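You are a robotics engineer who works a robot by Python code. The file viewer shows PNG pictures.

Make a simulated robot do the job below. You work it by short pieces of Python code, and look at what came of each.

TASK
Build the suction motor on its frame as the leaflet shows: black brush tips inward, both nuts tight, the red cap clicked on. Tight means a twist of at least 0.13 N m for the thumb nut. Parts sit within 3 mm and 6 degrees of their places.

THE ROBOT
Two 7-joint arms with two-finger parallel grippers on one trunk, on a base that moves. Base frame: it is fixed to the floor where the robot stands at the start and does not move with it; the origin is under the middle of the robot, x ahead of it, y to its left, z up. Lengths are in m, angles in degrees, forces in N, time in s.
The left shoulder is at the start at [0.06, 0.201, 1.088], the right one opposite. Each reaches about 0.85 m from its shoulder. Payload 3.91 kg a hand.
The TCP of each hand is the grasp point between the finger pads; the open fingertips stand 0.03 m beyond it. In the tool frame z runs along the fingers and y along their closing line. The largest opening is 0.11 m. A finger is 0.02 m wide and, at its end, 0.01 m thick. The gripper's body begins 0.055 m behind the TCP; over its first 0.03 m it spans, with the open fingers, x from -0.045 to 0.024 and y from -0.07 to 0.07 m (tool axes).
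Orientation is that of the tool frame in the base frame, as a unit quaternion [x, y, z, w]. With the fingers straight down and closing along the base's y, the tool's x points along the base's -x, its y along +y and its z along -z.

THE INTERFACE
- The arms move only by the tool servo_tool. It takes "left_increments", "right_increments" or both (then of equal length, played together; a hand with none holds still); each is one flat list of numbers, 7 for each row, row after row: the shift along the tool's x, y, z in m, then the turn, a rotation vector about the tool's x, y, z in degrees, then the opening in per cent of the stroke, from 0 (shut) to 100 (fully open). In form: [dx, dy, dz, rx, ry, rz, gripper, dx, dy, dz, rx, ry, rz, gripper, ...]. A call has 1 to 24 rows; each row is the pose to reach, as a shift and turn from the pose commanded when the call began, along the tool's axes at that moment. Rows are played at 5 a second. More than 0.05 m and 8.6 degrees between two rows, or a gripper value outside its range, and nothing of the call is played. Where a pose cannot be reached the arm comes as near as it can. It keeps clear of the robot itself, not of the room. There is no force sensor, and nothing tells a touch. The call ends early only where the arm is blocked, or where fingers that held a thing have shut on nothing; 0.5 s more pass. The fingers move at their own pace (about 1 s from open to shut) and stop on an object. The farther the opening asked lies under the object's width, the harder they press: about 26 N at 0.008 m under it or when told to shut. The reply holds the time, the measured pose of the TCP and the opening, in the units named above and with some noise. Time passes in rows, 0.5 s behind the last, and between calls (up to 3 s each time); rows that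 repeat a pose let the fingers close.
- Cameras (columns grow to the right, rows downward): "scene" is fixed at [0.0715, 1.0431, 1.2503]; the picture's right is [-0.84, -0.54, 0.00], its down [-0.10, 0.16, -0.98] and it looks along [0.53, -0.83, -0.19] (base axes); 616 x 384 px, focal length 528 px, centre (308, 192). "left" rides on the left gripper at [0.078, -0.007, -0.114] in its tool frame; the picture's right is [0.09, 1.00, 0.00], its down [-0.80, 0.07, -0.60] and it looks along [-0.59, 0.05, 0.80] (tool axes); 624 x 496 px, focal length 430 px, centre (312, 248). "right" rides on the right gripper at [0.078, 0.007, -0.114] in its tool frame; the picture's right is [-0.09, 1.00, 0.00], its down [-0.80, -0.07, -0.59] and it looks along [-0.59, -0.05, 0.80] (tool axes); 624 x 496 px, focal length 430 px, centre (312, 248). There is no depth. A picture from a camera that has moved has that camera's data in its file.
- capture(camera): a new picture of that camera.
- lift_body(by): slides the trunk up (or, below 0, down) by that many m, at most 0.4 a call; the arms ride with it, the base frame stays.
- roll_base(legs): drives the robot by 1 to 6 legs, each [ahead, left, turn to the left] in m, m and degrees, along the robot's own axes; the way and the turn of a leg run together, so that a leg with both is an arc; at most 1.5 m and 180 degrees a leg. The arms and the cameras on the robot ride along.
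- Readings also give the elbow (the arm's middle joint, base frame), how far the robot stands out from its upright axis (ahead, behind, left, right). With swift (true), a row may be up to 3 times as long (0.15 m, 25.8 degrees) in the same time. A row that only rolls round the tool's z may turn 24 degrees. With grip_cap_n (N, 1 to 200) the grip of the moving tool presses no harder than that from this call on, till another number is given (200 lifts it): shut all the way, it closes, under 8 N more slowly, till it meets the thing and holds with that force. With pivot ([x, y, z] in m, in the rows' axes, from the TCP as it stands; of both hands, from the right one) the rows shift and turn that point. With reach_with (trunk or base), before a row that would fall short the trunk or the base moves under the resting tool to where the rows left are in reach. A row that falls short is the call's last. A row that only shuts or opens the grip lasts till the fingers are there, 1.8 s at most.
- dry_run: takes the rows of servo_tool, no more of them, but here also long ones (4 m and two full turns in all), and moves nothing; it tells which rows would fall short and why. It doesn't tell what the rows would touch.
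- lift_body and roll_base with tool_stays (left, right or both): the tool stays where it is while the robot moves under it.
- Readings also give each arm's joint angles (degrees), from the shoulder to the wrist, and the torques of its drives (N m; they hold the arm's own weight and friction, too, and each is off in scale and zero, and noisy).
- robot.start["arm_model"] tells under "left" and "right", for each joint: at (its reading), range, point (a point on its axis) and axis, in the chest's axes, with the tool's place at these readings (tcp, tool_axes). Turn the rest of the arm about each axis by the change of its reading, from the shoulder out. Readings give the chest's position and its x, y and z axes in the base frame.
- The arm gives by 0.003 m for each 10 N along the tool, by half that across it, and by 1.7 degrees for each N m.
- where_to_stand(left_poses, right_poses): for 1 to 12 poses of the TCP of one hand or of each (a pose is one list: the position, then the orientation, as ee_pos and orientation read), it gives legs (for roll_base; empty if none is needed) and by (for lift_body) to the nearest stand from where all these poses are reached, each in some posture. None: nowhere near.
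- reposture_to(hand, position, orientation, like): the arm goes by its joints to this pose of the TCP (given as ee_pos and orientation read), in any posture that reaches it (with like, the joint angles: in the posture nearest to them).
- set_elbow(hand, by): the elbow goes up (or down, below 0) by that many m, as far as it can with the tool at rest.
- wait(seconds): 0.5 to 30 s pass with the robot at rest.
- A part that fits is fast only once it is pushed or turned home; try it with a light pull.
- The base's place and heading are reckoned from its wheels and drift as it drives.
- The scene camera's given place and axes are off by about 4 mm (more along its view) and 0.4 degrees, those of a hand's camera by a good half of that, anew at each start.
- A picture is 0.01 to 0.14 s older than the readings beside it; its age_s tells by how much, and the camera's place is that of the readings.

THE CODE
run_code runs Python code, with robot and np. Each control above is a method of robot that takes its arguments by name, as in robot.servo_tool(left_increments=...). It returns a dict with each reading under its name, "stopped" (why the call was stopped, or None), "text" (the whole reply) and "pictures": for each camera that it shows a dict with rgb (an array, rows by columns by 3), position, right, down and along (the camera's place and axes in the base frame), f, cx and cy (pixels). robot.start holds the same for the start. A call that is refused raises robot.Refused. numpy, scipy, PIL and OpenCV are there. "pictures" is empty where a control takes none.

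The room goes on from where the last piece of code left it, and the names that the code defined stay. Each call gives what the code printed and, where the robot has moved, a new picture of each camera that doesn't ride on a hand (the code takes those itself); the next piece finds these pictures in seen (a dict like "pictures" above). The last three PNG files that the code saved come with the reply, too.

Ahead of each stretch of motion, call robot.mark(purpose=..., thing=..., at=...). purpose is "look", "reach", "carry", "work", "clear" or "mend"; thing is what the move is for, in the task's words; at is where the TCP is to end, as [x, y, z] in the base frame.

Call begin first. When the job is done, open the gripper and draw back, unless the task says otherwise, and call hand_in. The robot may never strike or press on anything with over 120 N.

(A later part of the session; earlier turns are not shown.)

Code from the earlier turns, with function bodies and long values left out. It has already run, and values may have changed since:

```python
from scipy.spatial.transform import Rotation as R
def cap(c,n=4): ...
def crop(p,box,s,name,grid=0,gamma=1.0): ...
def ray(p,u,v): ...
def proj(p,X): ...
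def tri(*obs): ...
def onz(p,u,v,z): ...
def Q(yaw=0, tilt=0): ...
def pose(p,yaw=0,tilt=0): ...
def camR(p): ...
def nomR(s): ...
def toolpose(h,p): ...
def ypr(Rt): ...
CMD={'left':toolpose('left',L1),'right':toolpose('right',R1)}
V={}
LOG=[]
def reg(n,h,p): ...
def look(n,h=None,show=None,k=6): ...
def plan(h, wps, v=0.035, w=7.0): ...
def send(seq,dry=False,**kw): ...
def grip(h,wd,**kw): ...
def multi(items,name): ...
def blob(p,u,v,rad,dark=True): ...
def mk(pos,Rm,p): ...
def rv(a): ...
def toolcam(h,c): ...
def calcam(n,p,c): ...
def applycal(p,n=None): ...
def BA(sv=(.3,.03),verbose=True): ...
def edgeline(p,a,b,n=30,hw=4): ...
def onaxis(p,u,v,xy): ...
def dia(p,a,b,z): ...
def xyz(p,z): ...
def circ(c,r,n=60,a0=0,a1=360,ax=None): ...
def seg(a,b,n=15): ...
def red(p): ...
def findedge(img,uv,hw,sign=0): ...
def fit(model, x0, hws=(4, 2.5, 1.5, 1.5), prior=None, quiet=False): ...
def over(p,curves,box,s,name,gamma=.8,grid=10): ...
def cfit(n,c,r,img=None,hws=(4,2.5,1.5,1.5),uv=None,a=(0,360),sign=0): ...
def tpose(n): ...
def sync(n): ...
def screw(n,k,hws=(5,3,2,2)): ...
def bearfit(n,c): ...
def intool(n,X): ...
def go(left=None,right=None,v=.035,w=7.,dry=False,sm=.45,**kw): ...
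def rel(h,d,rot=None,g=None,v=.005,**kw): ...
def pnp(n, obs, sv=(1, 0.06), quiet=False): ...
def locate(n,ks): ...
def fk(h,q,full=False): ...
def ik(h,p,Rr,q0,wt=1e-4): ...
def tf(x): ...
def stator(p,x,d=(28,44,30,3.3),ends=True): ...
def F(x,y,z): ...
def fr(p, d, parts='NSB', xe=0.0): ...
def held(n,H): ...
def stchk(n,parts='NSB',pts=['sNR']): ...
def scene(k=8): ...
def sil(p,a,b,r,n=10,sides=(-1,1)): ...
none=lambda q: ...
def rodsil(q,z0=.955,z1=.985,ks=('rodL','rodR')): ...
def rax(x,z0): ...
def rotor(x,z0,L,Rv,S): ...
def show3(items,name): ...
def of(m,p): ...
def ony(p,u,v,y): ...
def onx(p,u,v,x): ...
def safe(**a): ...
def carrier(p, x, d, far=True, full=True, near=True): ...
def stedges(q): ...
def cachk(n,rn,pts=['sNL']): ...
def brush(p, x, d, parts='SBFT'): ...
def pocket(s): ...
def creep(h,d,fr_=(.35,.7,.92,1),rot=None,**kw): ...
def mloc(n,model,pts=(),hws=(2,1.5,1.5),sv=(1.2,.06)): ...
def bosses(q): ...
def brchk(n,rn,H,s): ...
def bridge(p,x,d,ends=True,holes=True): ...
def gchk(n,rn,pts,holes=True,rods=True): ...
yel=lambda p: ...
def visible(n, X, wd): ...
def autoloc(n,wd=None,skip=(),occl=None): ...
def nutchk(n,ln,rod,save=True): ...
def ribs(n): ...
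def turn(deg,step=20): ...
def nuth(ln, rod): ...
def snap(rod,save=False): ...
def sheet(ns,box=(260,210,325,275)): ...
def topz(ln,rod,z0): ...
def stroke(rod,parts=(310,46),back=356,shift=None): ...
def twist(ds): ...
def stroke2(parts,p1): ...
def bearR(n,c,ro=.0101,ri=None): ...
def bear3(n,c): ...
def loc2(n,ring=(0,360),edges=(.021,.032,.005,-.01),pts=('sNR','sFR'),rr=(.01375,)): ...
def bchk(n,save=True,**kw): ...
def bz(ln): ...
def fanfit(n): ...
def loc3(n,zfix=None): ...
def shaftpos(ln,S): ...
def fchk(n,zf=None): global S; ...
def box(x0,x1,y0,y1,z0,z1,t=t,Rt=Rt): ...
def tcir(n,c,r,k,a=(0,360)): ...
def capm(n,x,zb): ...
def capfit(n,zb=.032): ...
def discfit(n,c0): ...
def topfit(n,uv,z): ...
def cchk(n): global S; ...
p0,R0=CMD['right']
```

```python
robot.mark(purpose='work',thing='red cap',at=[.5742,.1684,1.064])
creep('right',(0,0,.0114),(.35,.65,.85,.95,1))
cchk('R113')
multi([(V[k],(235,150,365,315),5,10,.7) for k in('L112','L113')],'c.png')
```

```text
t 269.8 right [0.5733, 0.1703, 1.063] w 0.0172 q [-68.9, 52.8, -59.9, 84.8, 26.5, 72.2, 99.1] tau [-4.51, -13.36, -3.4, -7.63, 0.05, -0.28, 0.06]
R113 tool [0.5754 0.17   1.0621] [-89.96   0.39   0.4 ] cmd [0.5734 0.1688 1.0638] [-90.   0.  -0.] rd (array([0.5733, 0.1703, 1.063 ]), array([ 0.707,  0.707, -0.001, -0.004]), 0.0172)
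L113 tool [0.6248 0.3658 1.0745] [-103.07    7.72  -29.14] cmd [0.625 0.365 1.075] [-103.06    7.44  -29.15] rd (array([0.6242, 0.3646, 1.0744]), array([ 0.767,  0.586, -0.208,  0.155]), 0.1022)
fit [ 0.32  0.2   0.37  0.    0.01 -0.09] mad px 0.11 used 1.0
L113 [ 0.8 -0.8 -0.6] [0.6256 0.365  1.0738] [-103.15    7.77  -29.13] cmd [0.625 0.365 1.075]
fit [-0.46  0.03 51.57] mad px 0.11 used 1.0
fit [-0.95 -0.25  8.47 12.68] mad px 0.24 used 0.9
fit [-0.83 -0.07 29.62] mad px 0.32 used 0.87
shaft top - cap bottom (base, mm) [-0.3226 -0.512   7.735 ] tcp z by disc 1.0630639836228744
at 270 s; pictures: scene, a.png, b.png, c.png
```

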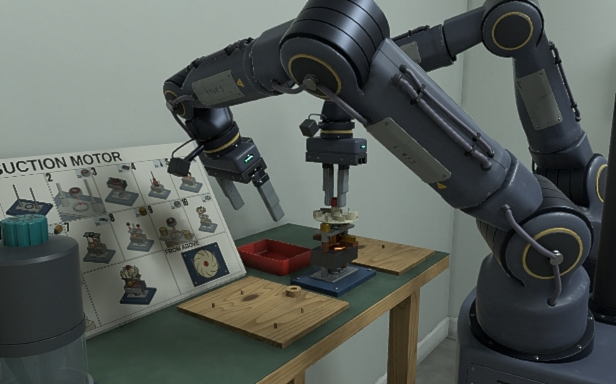

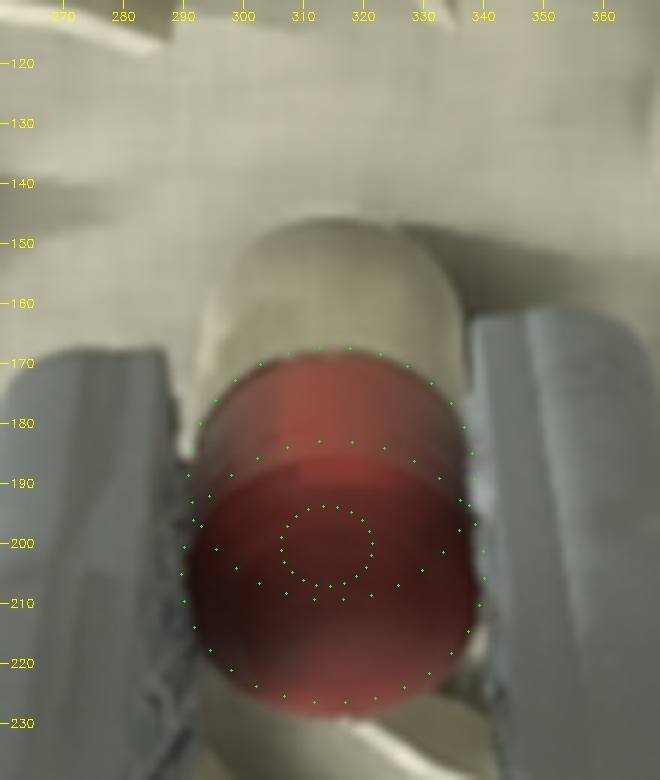

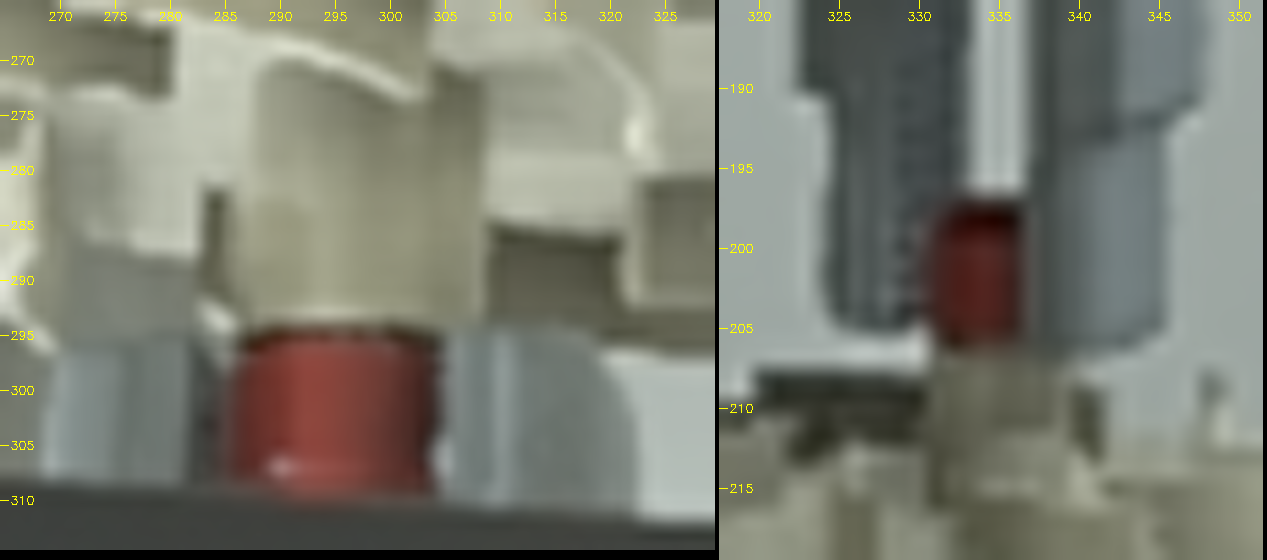

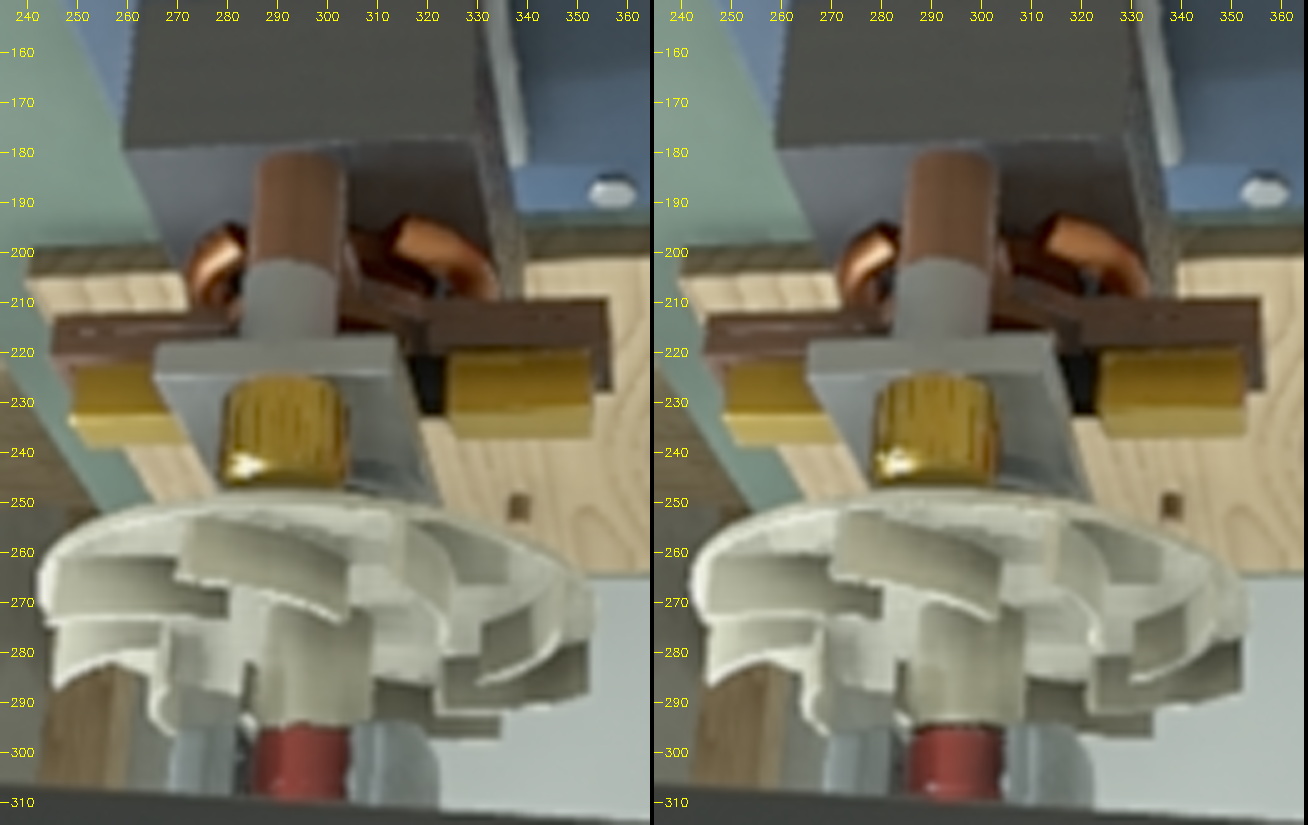

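```python
creep('right',(0,0,.0017),(.5,.9,1))
cchk('R114')
multi([(V[k],(275,265,315,312),12,5,.7) for k in('L112','L113','L114')],'c.png')
```

```text
t 270.8 right [0.5741, 0.1691, 1.0677] w 0.0172 q [-69.1, 52.4, -60.1, 84.5, 26.3, 72.6, 99.3] tau [-3.46, -11.51, -2.36, -5.56, 0.05, -0.06, 0.0]
R114 tool [0.576  0.1695 1.0677] [-89.98   0.24   0.35] cmd [0.5734 0.1688 1.0655] [-90.   0.  -0.] rd (array([0.5741, 0.1691, 1.0677]), array([ 0.707,  0.707,  0.002, -0.004]), 0.0172)
L114 tool [0.6247 0.3658 1.0743] [-103.08    7.73  -29.14] cmd [0.625 0.365 1.075] [-103.06    7.44  -29.15] rd (array([0.6241, 0.3645, 1.0742]), array([ 0.767,  0.586, -0.208,  0.155]), 0.1022)
fit [ 0.4  -0.29 -0.03  0.01  0.   -0.13] mad px 0.12 used 1.0
L114 [ 0.9 -0.8 -0.5] [0.6256 0.365  1.0738] [-103.19    7.8   -29.12] cmd [0.625 0.365 1.075]
fit [-0.29 -0.38 56.56] mad px 0.1 used 1.0
fit [-0.72 -0.23  8.45 13.05] mad px 0.2 used 0.92
fit [-6.23 -0.62 41.64] mad px 0.18 used 0.67
shaft top - cap bottom (base, mm) [-0.7729 -0.3137  2.7455] tcp z by disc 1.06805578762366
at 271 s; pictures: scene, a.png, b.png, c.png
```

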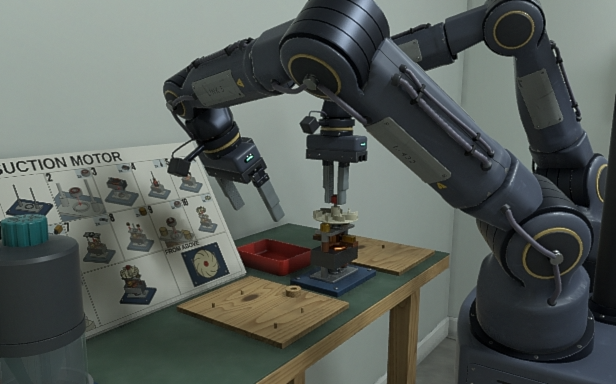

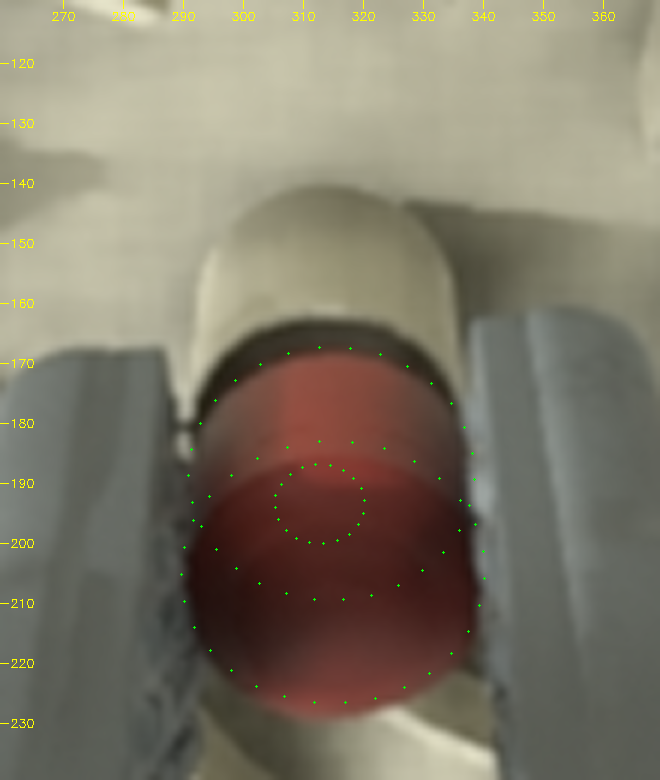

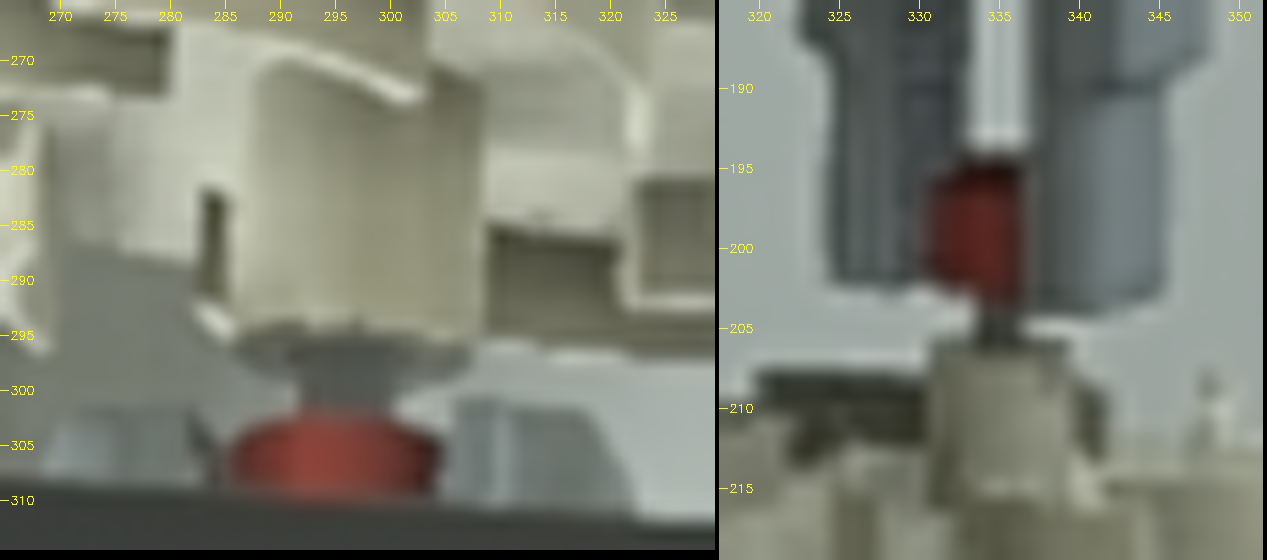

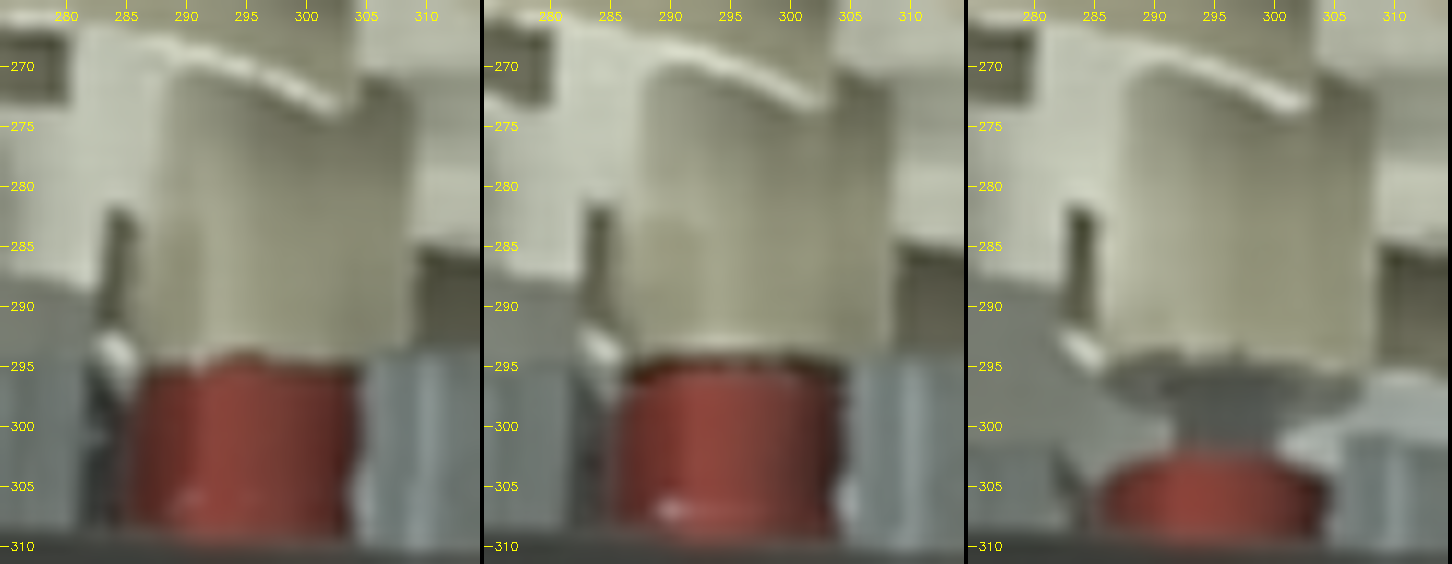

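```python
robot.mark(purpose='mend',thing='red cap',at=[.5742,.1684,1.076])
HC=np.array([-.0008,-.0002,.0303])
creep('right',(-.0005,-.0001,.0095),(.3,.7,.95,1))
cchk('R115')
```

```text
t 272.0 right [0.5725, 0.1689, 1.0765] w 0.0172 q [-69.5, 51.7, -60.5, 83.9, 25.7, 73.8, 99.7] tau [-3.66, -11.91, -2.68, -5.54, -0.04, 0.05, 0.05]
R115 tool [0.5729 0.1683 1.0764] [-90.04   0.22   0.27] cmd [0.5729 0.1687 1.075 ] [-90.   0.  -0.] rd (array([0.5725, 0.1689, 1.0765]), array([ 0.707,  0.707,  0.002, -0.004]), 0.0172)
L115 tool [0.6247 0.3658 1.0742] [-103.08    7.73  -29.14] cmd [0.625 0.365 1.075] [-103.06    7.44  -29.15] rd (array([0.6242, 0.3646, 1.0741]), array([ 0.767,  0.586, -0.208,  0.155]), 0.1022)
fit [ 0.21  0.54  0.28  0.    0.   -0.06] mad px 0.2 used 1.0
L115 [ 0.7 -1.  -0.7] [0.6254 0.3648 1.0735] [-103.13    7.77  -29.13] cmd [0.625 0.365 1.075]
fit [ 0.13  0.48 65.09] mad px 0.1 used 0.98
fit [-0.58 -0.    8.1  12.68] mad px 0.16 used 0.73
fit [-4.81  0.05 38.34] mad px 0.22 used 0.52
shaft top - cap bottom (base, mm) [ 0.0492  0.0646 -6.8893] tcp z by disc 1.0765892574988383
at 272 s; pictures: scene, a.png, b.png
```

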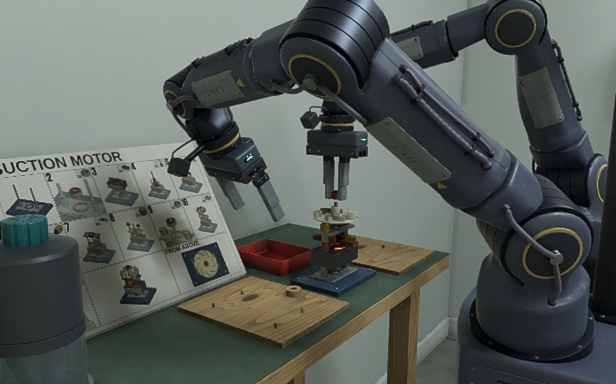

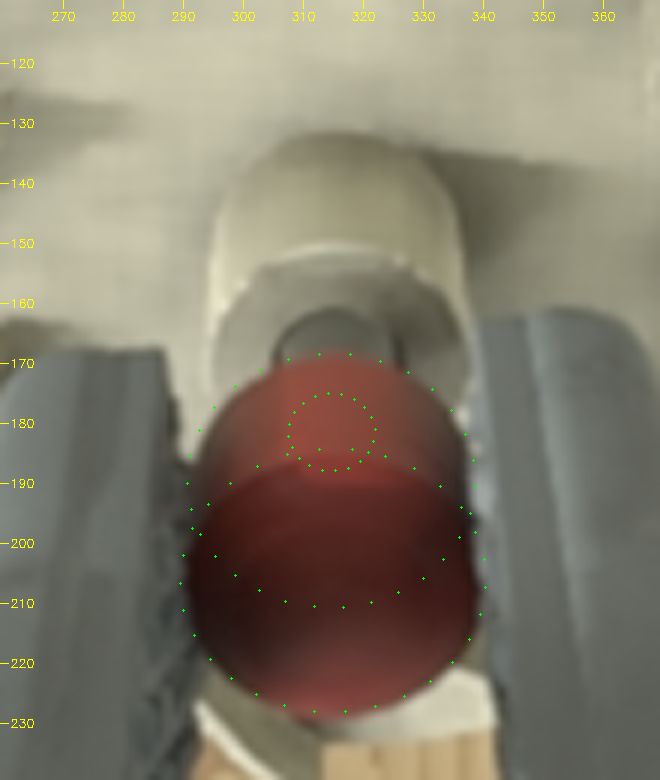

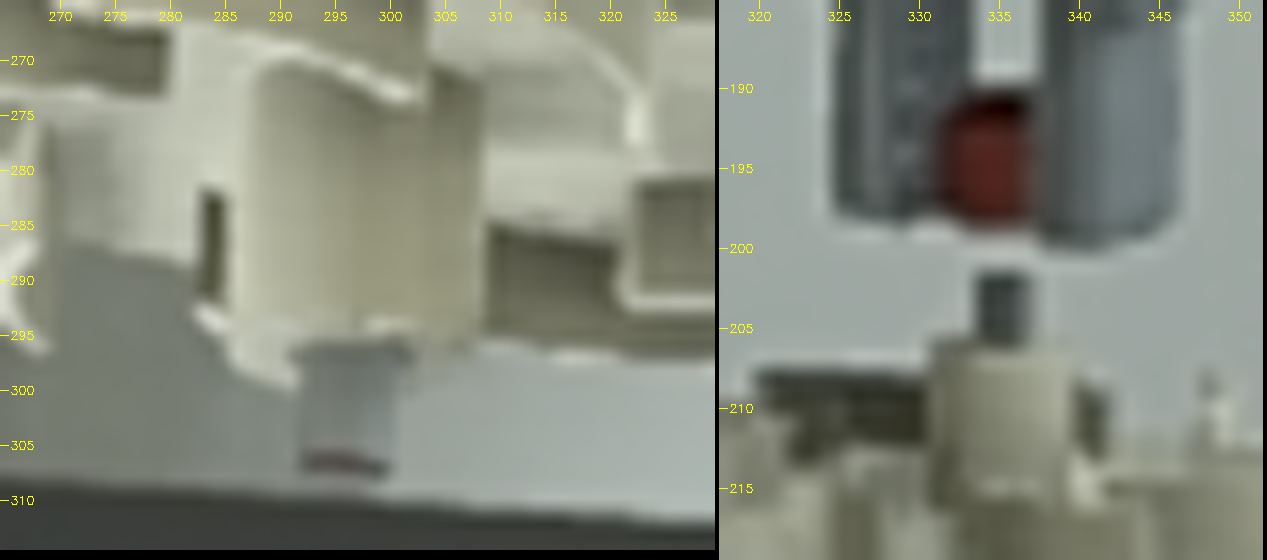

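```python
robot.mark(purpose='work',thing='red cap',at=[.5742,.1684,1.062])
p0,R0=CMD['right']
send({'right':[(np.array([.5731,.1688,z]),R0,0) for z in(1.0725,1.069,1.0665,1.0635,1.0605,1.058,1.056,1.0545,1.0538)]})
cchk('R116')
multi([(V[k],(275,285,315,312),12,5,.7) for k in('L111','L112','L116')],'c.png')
```

```text
t 273.8 right [0.5737, 0.1696, 1.0623] w 0.0172 q [-68.8, 52.7, -59.6, 85.3, 26.4, 71.3, 99.0] tau [-1.58, -6.57, -0.44, -1.28, 0.11, -0.17, 0.05]
R116 tool [0.5747 0.1686 1.0618] [-89.9    0.02   0.38] cmd [0.5731 0.1688 1.0538] [-90.   0.  -0.] rd (array([0.5737, 0.1696, 1.0623]), array([ 0.707,  0.708,  0.003, -0.003]), 0.0172)
L116 tool [0.6242 0.3656 1.0742] [-103.09    7.72  -29.14] cmd [0.625 0.365 1.075] [-103.06    7.44  -29.15] rd (array([0.6237, 0.3644, 1.0741]), array([ 0.767,  0.586, -0.207,  0.156]), 0.1022)
fit [ 0.16  0.68  0.34  0.    0.   -0.05] mad px 0.19 used 1.0
L116 [ 0.7 -0.8 -0.7] [0.6249 0.3647 1.0735] [-103.13    7.75  -29.14] cmd [0.625 0.365 1.075]
fit [-0.08 -0.11 50.62] mad px 0.2 used 1.0
fit [-0.97 -0.22  8.43 12.54] mad px 0.22 used 0.85
fit [-6.54 -0.61 41.54] mad px 0.24 used 0.67
shaft top - cap bottom (base, mm) [-0.5121 -0.2289  7.5867] tcp z by disc 1.062112082470404
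at 274 s; pictures: scene, a.png, b.png, c.png
```

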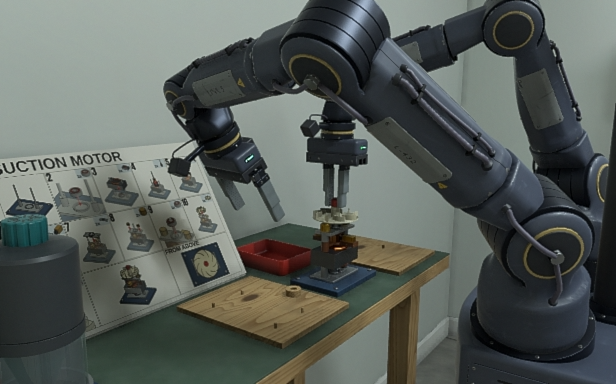

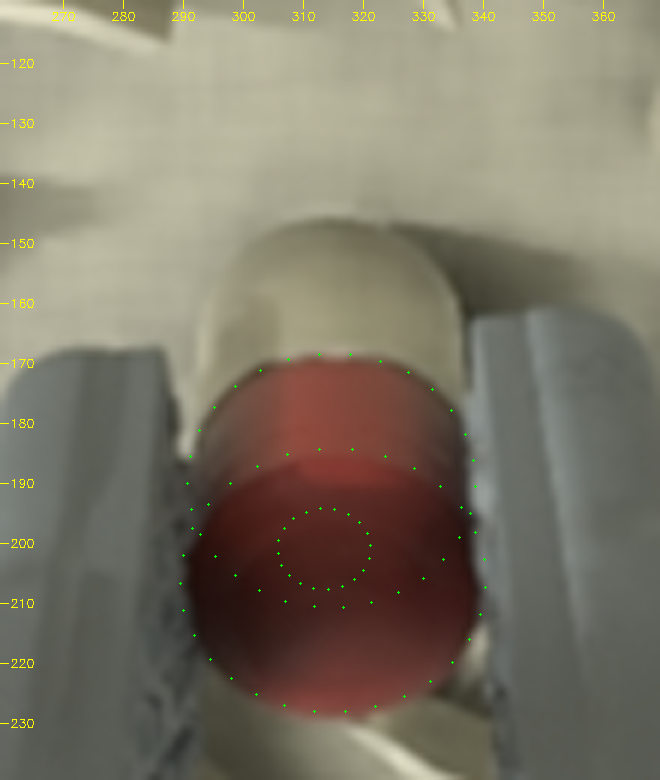

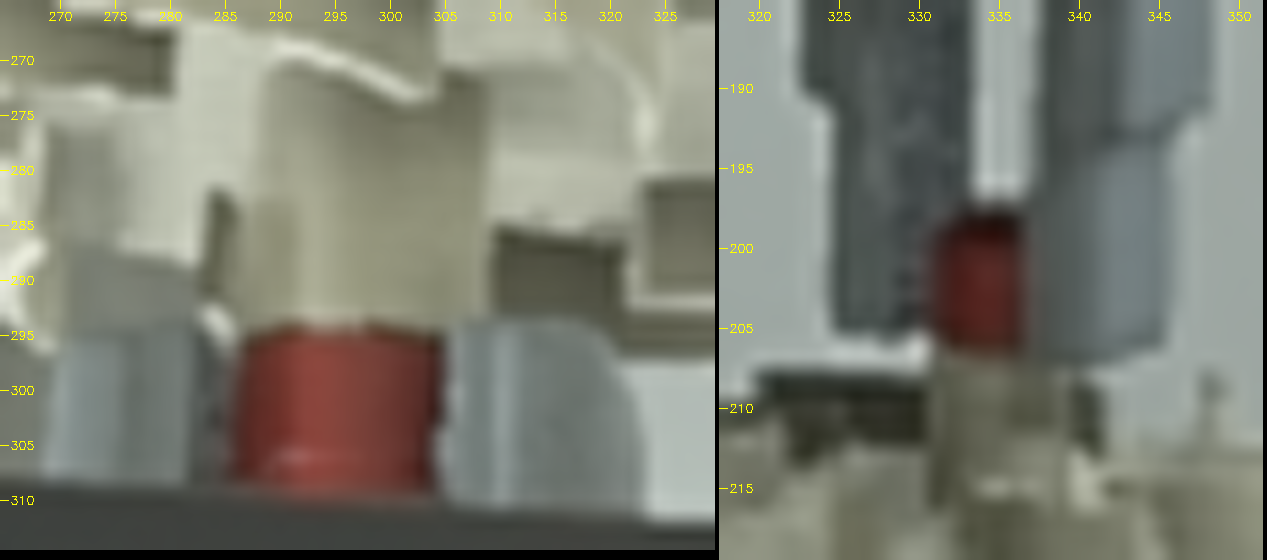

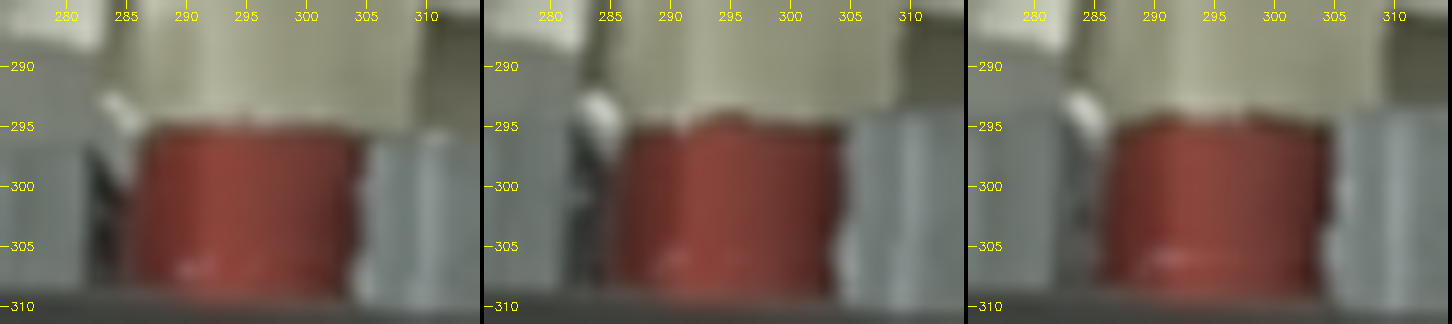

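```python
creep('right',(0,0,.0086),(.35,.65,.85,.95,1))
cchk('R117')
multi([(V[k],(275,285,315,312),12,5,.7) for k in('L116','L117','L113')],'c.png')
```

```text
t 275.0 right [0.5739, 0.1695, 1.0627] w 0.0172 q [-68.9, 52.6, -59.6, 85.2, 26.3, 71.7, 99.2] tau [-4.15, -13.25, -2.98, -6.38, -0.04, -0.09, 0.07]
R117 tool [0.5753 0.1699 1.0621] [-89.89   0.15   0.3 ] cmd [0.5731 0.1688 1.0624] [-90.   0.  -0.] rd (array([0.5739, 0.1695, 1.0627]), array([ 0.707,  0.707,  0.   , -0.003]), 0.0172)
L117 tool [0.6248 0.3658 1.0744] [-103.08    7.73  -29.14] cmd [0.625 0.365 1.075] [-103.06    7.44  -29.15] rd (array([0.6242, 0.3646, 1.0743]), array([ 0.767,  0.586, -0.208,  0.155]), 0.1022)
fit [ 0.35 -0.24 -0.06  0.01  0.01 -0.1 ] mad px 0.19 used 1.0
L117 [ 0.9 -0.7 -0.6] [0.6257 0.365  1.0738] [-103.16    7.79  -29.12] cmd [0.625 0.365 1.075]
fit [ 0.02 -0.12 50.88] mad px 0.11 used 0.98
fit [-1.   -0.25  8.49 12.62] mad px 0.23 used 0.92
fit [-1.5  -0.1  30.94] mad px 0.38 used 0.9
shaft top - cap bottom (base, mm) [-0.5055 -0.1183  7.321 ] tcp z by disc 1.062379831103442
at 275 s; pictures: scene, a.png, b.png, c.png
```

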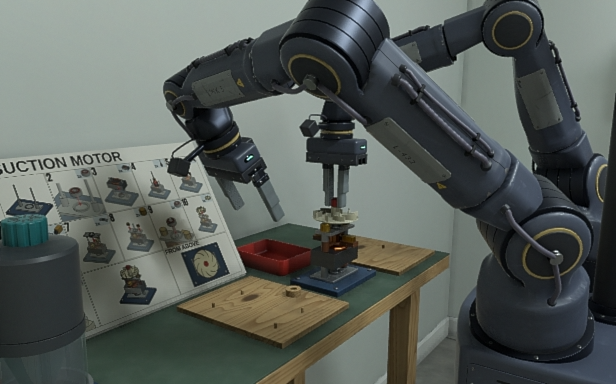

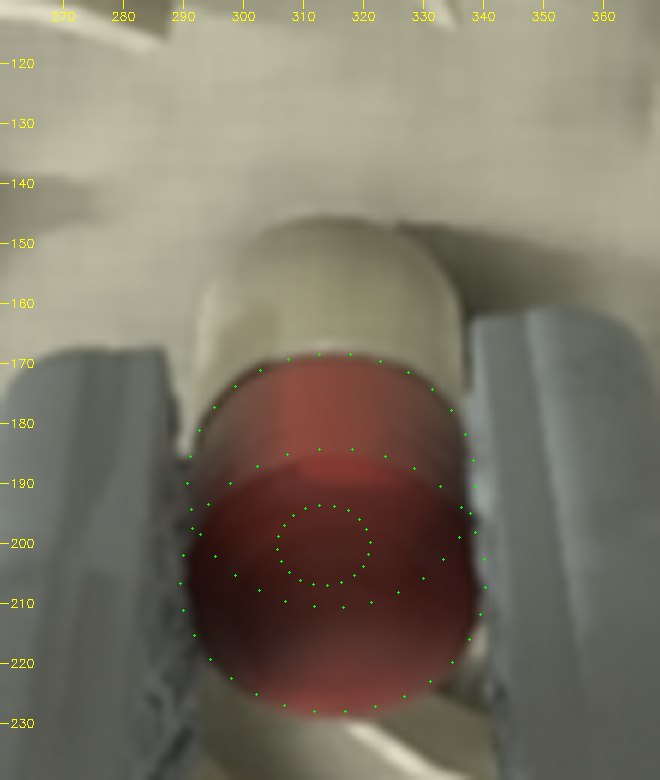

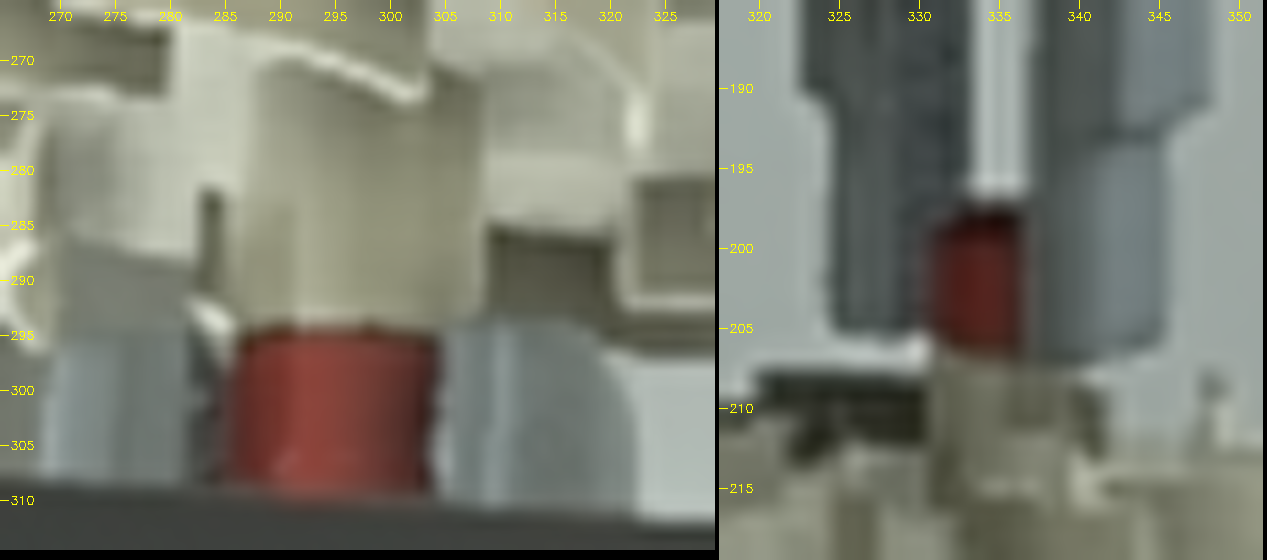

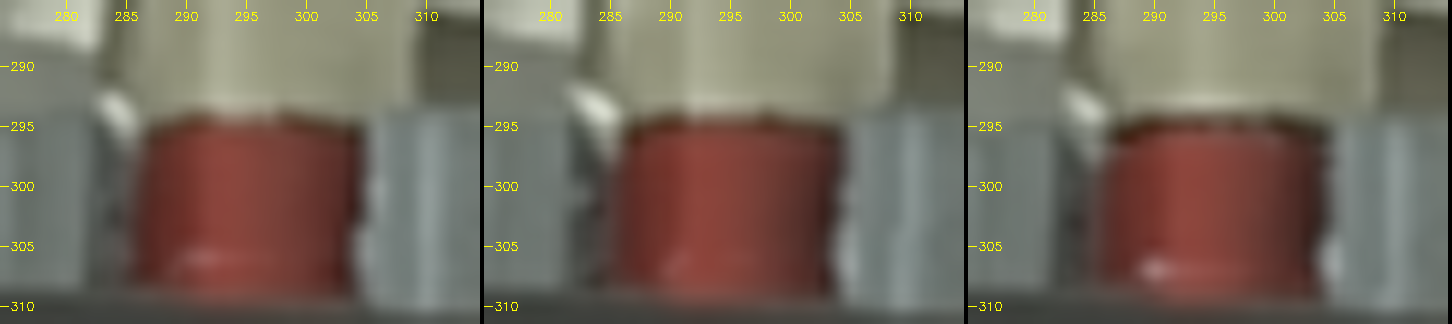

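```python
am=robot.start['arm_model']['right'];print({k:(v if k!='joints' else v[0]) for k,v in am.items()} if isinstance(am,dict) else am)
multi([(V[k],(268,185,335,225),7,10,.45) for k in('L112','L113','L114')],'a.png')
a,b,c_=[V[k]['rgb'].astype(np.float32) for k in('L117','L113','L114')]
d1=dict(V['L113']);d1['rgb']=128+4*(b-c_);d2=dict(V['L113']);d2['rgb']=128+4*(a-c_)
multi([(d1,(235,150,365,315),5,10,1.),(d2,(235,150,365,315),5,10,1.)],'b.png')
for r in LOG:
    if r['time']<110: print(r['time'],r['right_ee_pos'],r['right_width'],r['right_joint torques'],'|',r['left_ee_pos'],r['left_width'])
```

```text
{'at': [91.14, -48.94, 94.38, 85.7, 28.76, 91.25, 4.84], 'range': [[-129.0, 129.0], [-84.0, 118.0], [-147.0, 147.0], [2.0, 152.0], [-164.0, 164.0], [-115.0, 115.0], [-172.0, 172.0]], 'point': [[0.0592, -0.1472, -0.1511], [0.059, -0.2025, 0.0001], [0.0605, -0.1536, 0.0889], [0.0639, -0.0396, 0.2962], [0.1633, -0.0311, 0.2985], [0.3747, -0.0133, 0.3033], [0.3748, -0.0132, 0.2333]], 'axis': [[0.0008, 0.3439, -0.939], [0.9998, -0.0187, -0.006], [0.0143, 0.4821, 0.876], [-0.0629, 0.8748, -0.4804], [0.9962, 0.0843, 0.023], [-0.0843, 0.9964, 0.0008], [0.0011, 0.0009, -1.0]], 'slides': [False, False, False, False, False, False, False], 'tcp': [0.3749, -0.0131, 0.0983], 'tool_axes': [[-1.0, 0.0001, -0.0011], [0.0001, 1.0, 0.0009], [0.0011, 0.0009, -1.0]]}
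4.7 [0.619, -0.0406, 1.1078] 0.1102 [-4.07, 9.74, -2.53, -5.83, 0.04, 0.04, 0.02] | [0.653, 0.439, 1.1609] 0.1101
7.2 [0.6181, -0.0425, 1.1077] 0.1102 [-3.76, 9.24, -2.4, -6.07, 0.05, 0.07, 0.02] | [0.675, 0.3054, 0.9588] 0.0423
8.5 [0.6183, -0.0426, 1.1076] 0.1102 [-4.23, 9.73, -2.64, -5.74, 0.02, 0.0, 0.01] | [0.6742, 0.3084, 0.9209] 0.0355
9.6 [0.6184, -0.0426, 1.1075] 0.1102 [-4.18, 9.65, -2.64, -5.88, 0.04, 0.02, 0.01] | [0.6751, 0.3079, 0.9218] 0.0252
12.9 [0.6183, -0.0429, 1.1075] 0.1102 [-4.13, 9.73, -2.68, -5.81, 0.02, 0.02, 0.0] | [0.581, 0.1693, 0.94] 0.0252
13.7 [0.6179, -0.0427, 1.1079] 0.1102 [-3.72, 9.11, -2.33, -5.74, 0.08, -0.08, -0.01] | [0.5821, 0.1673, 0.9332] 0.0251
14.3 [0.6184, -0.0426, 1.1073] 0.1102 [-4.58, 10.09, -2.85, -5.54, -0.01, -0.03, 0.07] | [0.582, 0.1673, 0.9332] 0.0251
15.1 [0.6183, -0.0425, 1.1075] 0.1102 [-4.21, 9.81, -2.64, -5.82, 0.01, 0.02, 0.02] | [0.5817, 0.1676, 0.9329] 0.0328
15.9 [0.6231, -0.0377, 1.0939] 0.1102 [-4.11, 9.77, -2.53, -5.52, 0.1, -0.07, -0.04] | [0.5976, 0.1672, 0.967] 0.0308
18.9 [0.6231, -0.0358, 1.0939] 0.1102 [-4.33, 10.33, -2.76, -5.59, 0.01, 0.0, 0.01] | [0.5587, 0.3694, 1.1178] 0.0502
25.5 [0.6616, -0.0012, 0.9406] 0.1049 [-5.2, -14.5, 1.13, -5.04, 0.02, -0.02, 0.04] | [0.5576, 0.369, 1.1179] 0.0502
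26.9 [0.6616, -0.0014, 0.941] 0.0877 [-6.22, -14.93, 1.29, -4.94, 0.11, 0.15, 0.11] | [0.5578, 0.3688, 1.1179] 0.0502
30.1 [0.5714, 0.1699, 1.0501] 0.0877 [-4.51, -15.03, 1.4, -7.58, 0.03, 0.12, -0.01] | [0.5577, 0.3694, 1.1178] 0.0502
30.6 [0.5728, 0.1667, 1.0458] 0.0877 [-4.62, -14.1, 1.46, -7.49, 0.03, -0.02, -0.01] | [0.5578, 0.3694, 1.1178] 0.0502
31.7 [0.5741, 0.1673, 1.0393] 0.0877 [-3.9, -14.51, 1.18, -8.1, -0.26, -0.32, 0.05] | [0.5576, 0.3695, 1.1178] 0.0502
34.3 [0.5733, 0.1678, 0.9619] 0.0877 [-4.86, -15.7, 1.42, -6.21, 0.01, -0.08, -0.01] | [0.5579, 0.3695, 1.1177] 0.0502
34.7 [0.5737, 0.168, 0.9599] 0.0877 [-4.46, -15.25, 1.53, -5.77, 0.08, -0.14, -0.01] | [0.5576, 0.3695, 1.1178] 0.0502
35.5 [0.5733, 0.1691, 0.959] 0.1017 [-4.57, -13.36, 1.02, -4.95, 0.01, 0.08, 0.03] | [0.5577, 0.3695, 1.1177] 0.0502
39.2 [0.5379, 0.0164, 1.0799] 0.1017 [-3.09, -7.76, 1.97, -5.56, 0.37, -0.05, 0.05] | [0.5575, 0.3686, 1.118] 0.0502
41.4 [0.5391, 0.0163, 1.0796] 0.1017 [-2.73, -8.2, 2.27, -5.61, 0.47, -0.14, 0.02] | [0.584, 0.2997, 1.0687] 0.0303
42.8 [0.5391, 0.0163, 1.0796] 0.1017 [-2.76, -7.95, 2.22, -5.67, 0.46, -0.14, 0.01] | [0.5844, 0.2981, 1.0211] 0.0221
43.8 [0.5391, 0.0163, 1.0796] 0.1017 [-2.78, -8.14, 2.27, -5.65, 0.45, -0.14, 0.02] | [0.584, 0.2981, 1.0214] 0.007
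46.9 [0.5391, 0.016, 1.0795] 0.1017 [-2.71, -7.96, 2.23, -5.65, 0.45, -0.14, 0.01] | [0.5747, 0.1669, 1.1006] 0.007
48.7 [0.539, 0.016, 1.0796] 0.1017 [-2.77, -7.81, 2.27, -5.68, 0.46, -0.13, 0.01] | [0.5745, 0.1679, 1.0396] 0.007
50.0 [0.539, 0.016, 1.0797] 0.1017 [-2.74, -8.18, 2.27, -5.44, 0.46, -0.2, 0.0] | [0.5749, 0.1688, 1.0295] 0.007
51.0 [0.539, 0.0158, 1.0797] 0.1017 [-2.45, -8.45, 2.19, -5.36, 0.48, -0.06, -0.01] | [0.5739, 0.1693, 1.0286] 0.024
54.7 [0.5389, 0.0163, 1.0798] 0.1017 [-2.79, -7.81, 2.25, -5.75, 0.44, -0.13, 0.01] | [0.6332, 0.4012, 0.9612] 0.1043
56.1 [0.5389, 0.0163, 1.0798] 0.1017 [-2.7, -8.08, 2.25, -5.71, 0.47, -0.13, 0.01] | [0.636, 0.3999, 0.929] 0.0981
57.5 [0.539, 0.0163, 1.0797] 0.1017 [-2.8, -7.79, 2.24, -5.73, 0.46, -0.11, 0.02] | [0.6369, 0.3992, 0.9291] 0.0848
61.5 [0.539, 0.0158, 1.0797] 0.1017 [-2.73, -8.14, 2.25, -5.62, 0.45, -0.12, 0.02] | [0.5731, 0.1685, 1.0455] 0.0848
62.8 [0.539, 0.0158, 1.0797] 0.1017 [-2.73, -8.13, 2.26, -5.62, 0.45, -0.13, 0.02] | [0.5719, 0.1682, 1.0344] 0.0848
64.9 [0.5382, 0.0157, 1.0806] 0.1017 [-2.64, -7.97, 2.21, -5.71, 0.47, -0.14, 0.02] | [0.5718, 0.1687, 0.9891] 0.0848
65.7 [0.5382, 0.0158, 1.0806] 0.1017 [-2.81, -7.86, 2.22, -5.7, 0.44, -0.12, 0.01] | [0.5718, 0.169, 0.9887] 0.0999
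68.6 [0.5379, 0.0158, 1.0808] 0.1017 [-2.64, -8.04, 2.23, -5.66, 0.46, -0.12, 0.03] | [0.526, 0.299, 0.9475] 0.0295
69.6 [0.538, 0.0157, 1.0808] 0.1017 [-2.69, -8.41, 2.24, -5.52, 0.47, -0.14, 0.01] | [0.5269, 0.3, 0.9233] 0.0248
70.8 [0.538, 0.0157, 1.0808] 0.1017 [-2.78, -7.96, 2.24, -5.66, 0.46, -0.1, 0.02] | [0.5274, 0.301, 0.9252] 0.0113
73.5 [0.5386, 0.0151, 1.0804] 0.1017 [-2.66, -7.77, 2.28, -5.5, 0.46, -0.13, 0.01] | [0.609, 0.1656, 1.0089] 0.0113
74.8 [0.5386, 0.0151, 1.0804] 0.1017 [-2.81, -8.3, 2.26, -5.6, 0.46, -0.12, 0.01] | [0.6058, 0.1668, 1.0035] 0.0113
75.9 [0.5386, 0.0151, 1.0803] 0.1017 [-2.75, -8.32, 2.28, -5.53, 0.46, -0.14, 0.01] | [0.6052, 0.168, 0.9989] 0.0113
76.6 [0.5386, 0.0151, 1.0804] 0.1017 [-2.69, -7.95, 2.23, -5.6, 0.45, -0.14, 0.01] | [0.6048, 0.1678, 0.9992] 0.022
80.4 [0.5382, 0.0161, 1.0803] 0.1017 [-2.72, -7.9, 2.26, -5.74, 0.45, -0.12, 0.03] | [0.5692, 0.3611, 0.9522] 0.0233
81.7 [0.5382, 0.0161, 1.0803] 0.1017 [-2.69, -8.21, 2.25, -5.63, 0.46, -0.14, 0.01] | [0.5706, 0.3587, 0.9253] 0.0199
82.7 [0.5382, 0.016, 1.0802] 0.1017 [-2.78, -7.9, 2.26, -5.6, 0.46, -0.14, 0.01] | [0.5707, 0.3584, 0.9256] 0.0111
86.7 [0.5378, 0.0155, 1.0809] 0.1017 [-2.7, -7.77, 2.15, -5.74, 0.47, -0.12, 0.01] | [0.5407, 0.1692, 1.007] 0.011
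87.8 [0.5379, 0.0155, 1.081] 0.1017 [-2.7, -8.31, 2.19, -5.5, 0.47, -0.12, 0.01] | [0.5444, 0.1703, 1.0051] 0.011
89.0 [0.5378, 0.0155, 1.081] 0.1017 [-2.73, -7.86, 2.21, -5.67, 0.46, -0.16, 0.01] | [0.5435, 0.168, 0.9991] 0.011
90.0 [0.5379, 0.0155, 1.081] 0.1017 [-2.74, -8.25, 2.29, -5.58, 0.45, -0.17, 0.01] | [0.541, 0.1696, 0.9986] 0.0225
93.0 [0.5385, 0.0155, 1.0805] 0.1017 [-2.8, -7.69, 2.24, -5.63, 0.46, -0.12, 0.01] | [0.5297, 0.388, 0.957] 0.1056
94.2 [0.5384, 0.0155, 1.0805] 0.1017 [-2.7, -8.03, 2.23, -5.71, 0.46, -0.13, 0.01] | [0.5283, 0.3904, 0.9285] 0.1006
95.7 [0.5385, 0.0155, 1.0805] 0.1017 [-2.76, -8.16, 2.22, -5.59, 0.45, -0.14, 0.01] | [0.5283, 0.3905, 0.9287] 0.0872
99.1 [0.5381, 0.0156, 1.0807] 0.1017 [-2.74, -7.71, 2.24, -5.66, 0.44, -0.13, 0.02] | [0.5767, 0.1669, 1.0687] 0.0872
100.8 [0.5382, 0.0156, 1.0807] 0.1017 [-2.7, -7.95, 2.33, -5.71, 0.45, -0.14, 0.02] | [0.5742, 0.1697, 1.0441] 0.0872
102.2 [0.5383, 0.0156, 1.0806] 0.1017 [-2.78, -8.48, 2.28, -5.49, 0.46, -0.13, 0.01] | [0.5741, 0.1692, 1.0311] 0.0872
103.9 [0.538, 0.0155, 1.0808] 0.1017 [-2.66, -7.6, 2.22, -5.52, 0.46, -0.2, -0.02] | [0.5738, 0.1679, 1.0086] 0.0872
104.7 [0.5382, 0.0156, 1.0807] 0.1017 [-2.65, -8.48, 2.26, -5.52, 0.47, -0.15, 0.01] | [0.5731, 0.1695, 1.0075] 0.1022
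108.7 [0.5388, 0.017, 1.0797] 0.1017 [-2.81, -7.93, 2.21, -5.84, 0.44, -0.12, 0.02] | [0.6241, 0.3655, 1.073] 0.1022
at 275 s; pictures: a.png, b.png
```

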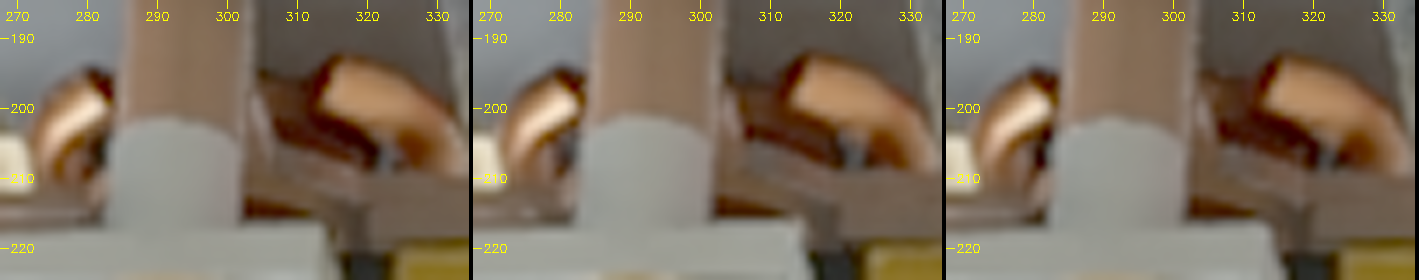

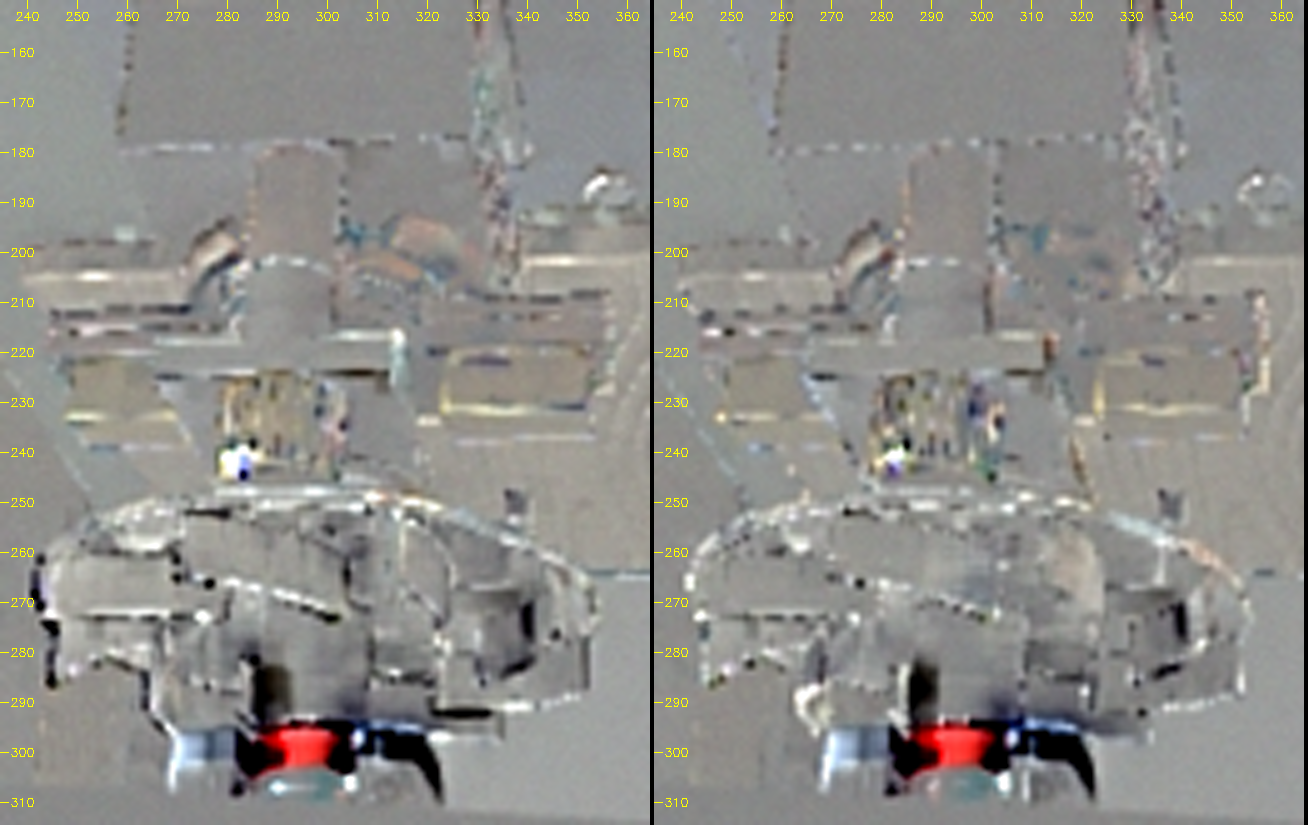

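```python
def jac(h,r):
    m=robot.start['arm_model'][h];P=np.array(m['point']);A=np.array(m['axis']);t=np.array(m['tcp']);dq=np.array(r[h+'_joint angles'])-m['at']
    for i in range(7):
        Rr=R.from_rotvec(A[i]*dq[i],degrees=True);o=P[i].copy()
        P[i+1:]=o+Rr.apply(P[i+1:]-o) if i<6 else P[i+1:]
        if i<6: A[i+1:]=Rr.apply(A[i+1:])
        t=o+Rr.apply(t-o)
    return np.cross(A,t-P)
L={r['time']:r for r in LOG}
def force(h,t,refs):
    J=jac(h,L[t]);d=np.array(L[t][h+'_joint torques'])-np.mean([L[k][h+'_joint torques'] for k in refs],0);w=1/np.array([.3,.5,.2,.3,.1,.1,.05])
    return np.linalg.lstsq(J*w[:,None],d*w,rcond=None)[0].round(1)
print(jac('right',L[275.0]).round(3))
for t in(265.6,267.1,267.9,268.6,269.8,270.8,272.0,273.8,275.0): print(t,force('right',t,(265.6,270.8,272.0)))
print('fan',force('right',252.8,(254.5,)),force('right',253.5,(254.5,)))
for t in(42.8,43.8,46.9,48.7,50.0,51.0): print(t,L[t]['left_joint torques'],force('left',t,(51.0,)))
for t in(61.5,62.8,100.8): print(t,L[t]['left_joint torques'],L[t]['left_joint angles'],L[48.7]['left_joint angles'])
```

```text
[[ 0.194 -0.364 -0.133]
 [-0.035  0.025 -0.332]
 [-0.189  0.327 -0.128]
 [-0.242 -0.206 -0.267]
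 [-0.032  0.192  0.002]
 [-0.202 -0.033  0.   ]
 [ 0.     0.     0.   ]]
265.6 [0.1 0.1 0.1]
267.1 [ 1.   0.2 -4.7]
267.9 [  1.5  -0.5 -14.1]
268.6 [  1.2   0.8 -20.7]
269.8 [1.2 0.5 6. ]
270.8 [ 0.2  0.3 -0.7]
272.0 [-0.3 -0.3  0.6]
273.8 [  0.6   0.6 -16.2]
275.0 [ 0.2 -0.1  3.6]
fan [0.1 0.2 0.4] [ 0.1 -1.4 -6.2]
42.8 [-4.01, -12.37, 2.86, -4.84, -0.06, -0.06, -0.01] [ 0.8  0.3 -2.9]
43.8 [-3.66, -12.45, 2.89, -5.33, -0.08, 0.05, -0.07] [ 0.7  0.8 -1.9]
46.9 [-4.54, -14.01, 3.45, -6.32, 0.02, -0.04, 0.01] [0.8 0.  2.1]
48.7 [-4.26, -14.51, 3.29, -6.94, -0.22, -0.21, -0.07] [2.4 0.2 2.7]
50.0 [-4.62, -12.56, 2.95, -4.92, -0.03, -0.16, -0.02] [ 0.9 -0.5 -2.4]
51.0 [-4.83, -14.07, 3.25, -4.84, 0.04, -0.01, 0.0] [0. 0. 0.]
61.5 [-4.7, -13.32, 2.84, -5.44, -0.08, -0.06, 0.01] [-18.5, 37.3, 18.1, 89.8, -29.1, 69.3, 45.8] [-17.7, 38.2, 18.9, 89.8, -30.3, 69.0, 46.4]
62.8 [-4.33, -13.54, 2.96, -5.06, -0.05, -0.07, -0.01] [-18.2, 38.0, 17.6, 90.8, -29.5, 67.6, 46.0] [-17.7, 38.2, 18.9, 89.8, -30.3, 69.0, 46.4]
100.8 [-4.21, -13.39, 3.05, -5.7, -0.03, 0.0, -0.07] [-16.9, 37.8, 20.0, 89.6, -30.5, 69.6, 46.5] [-17.7, 38.2, 18.9, 89.8, -30.3, 69.0, 46.4]
at 275 s; pictures: none, as the robot has not moved
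```

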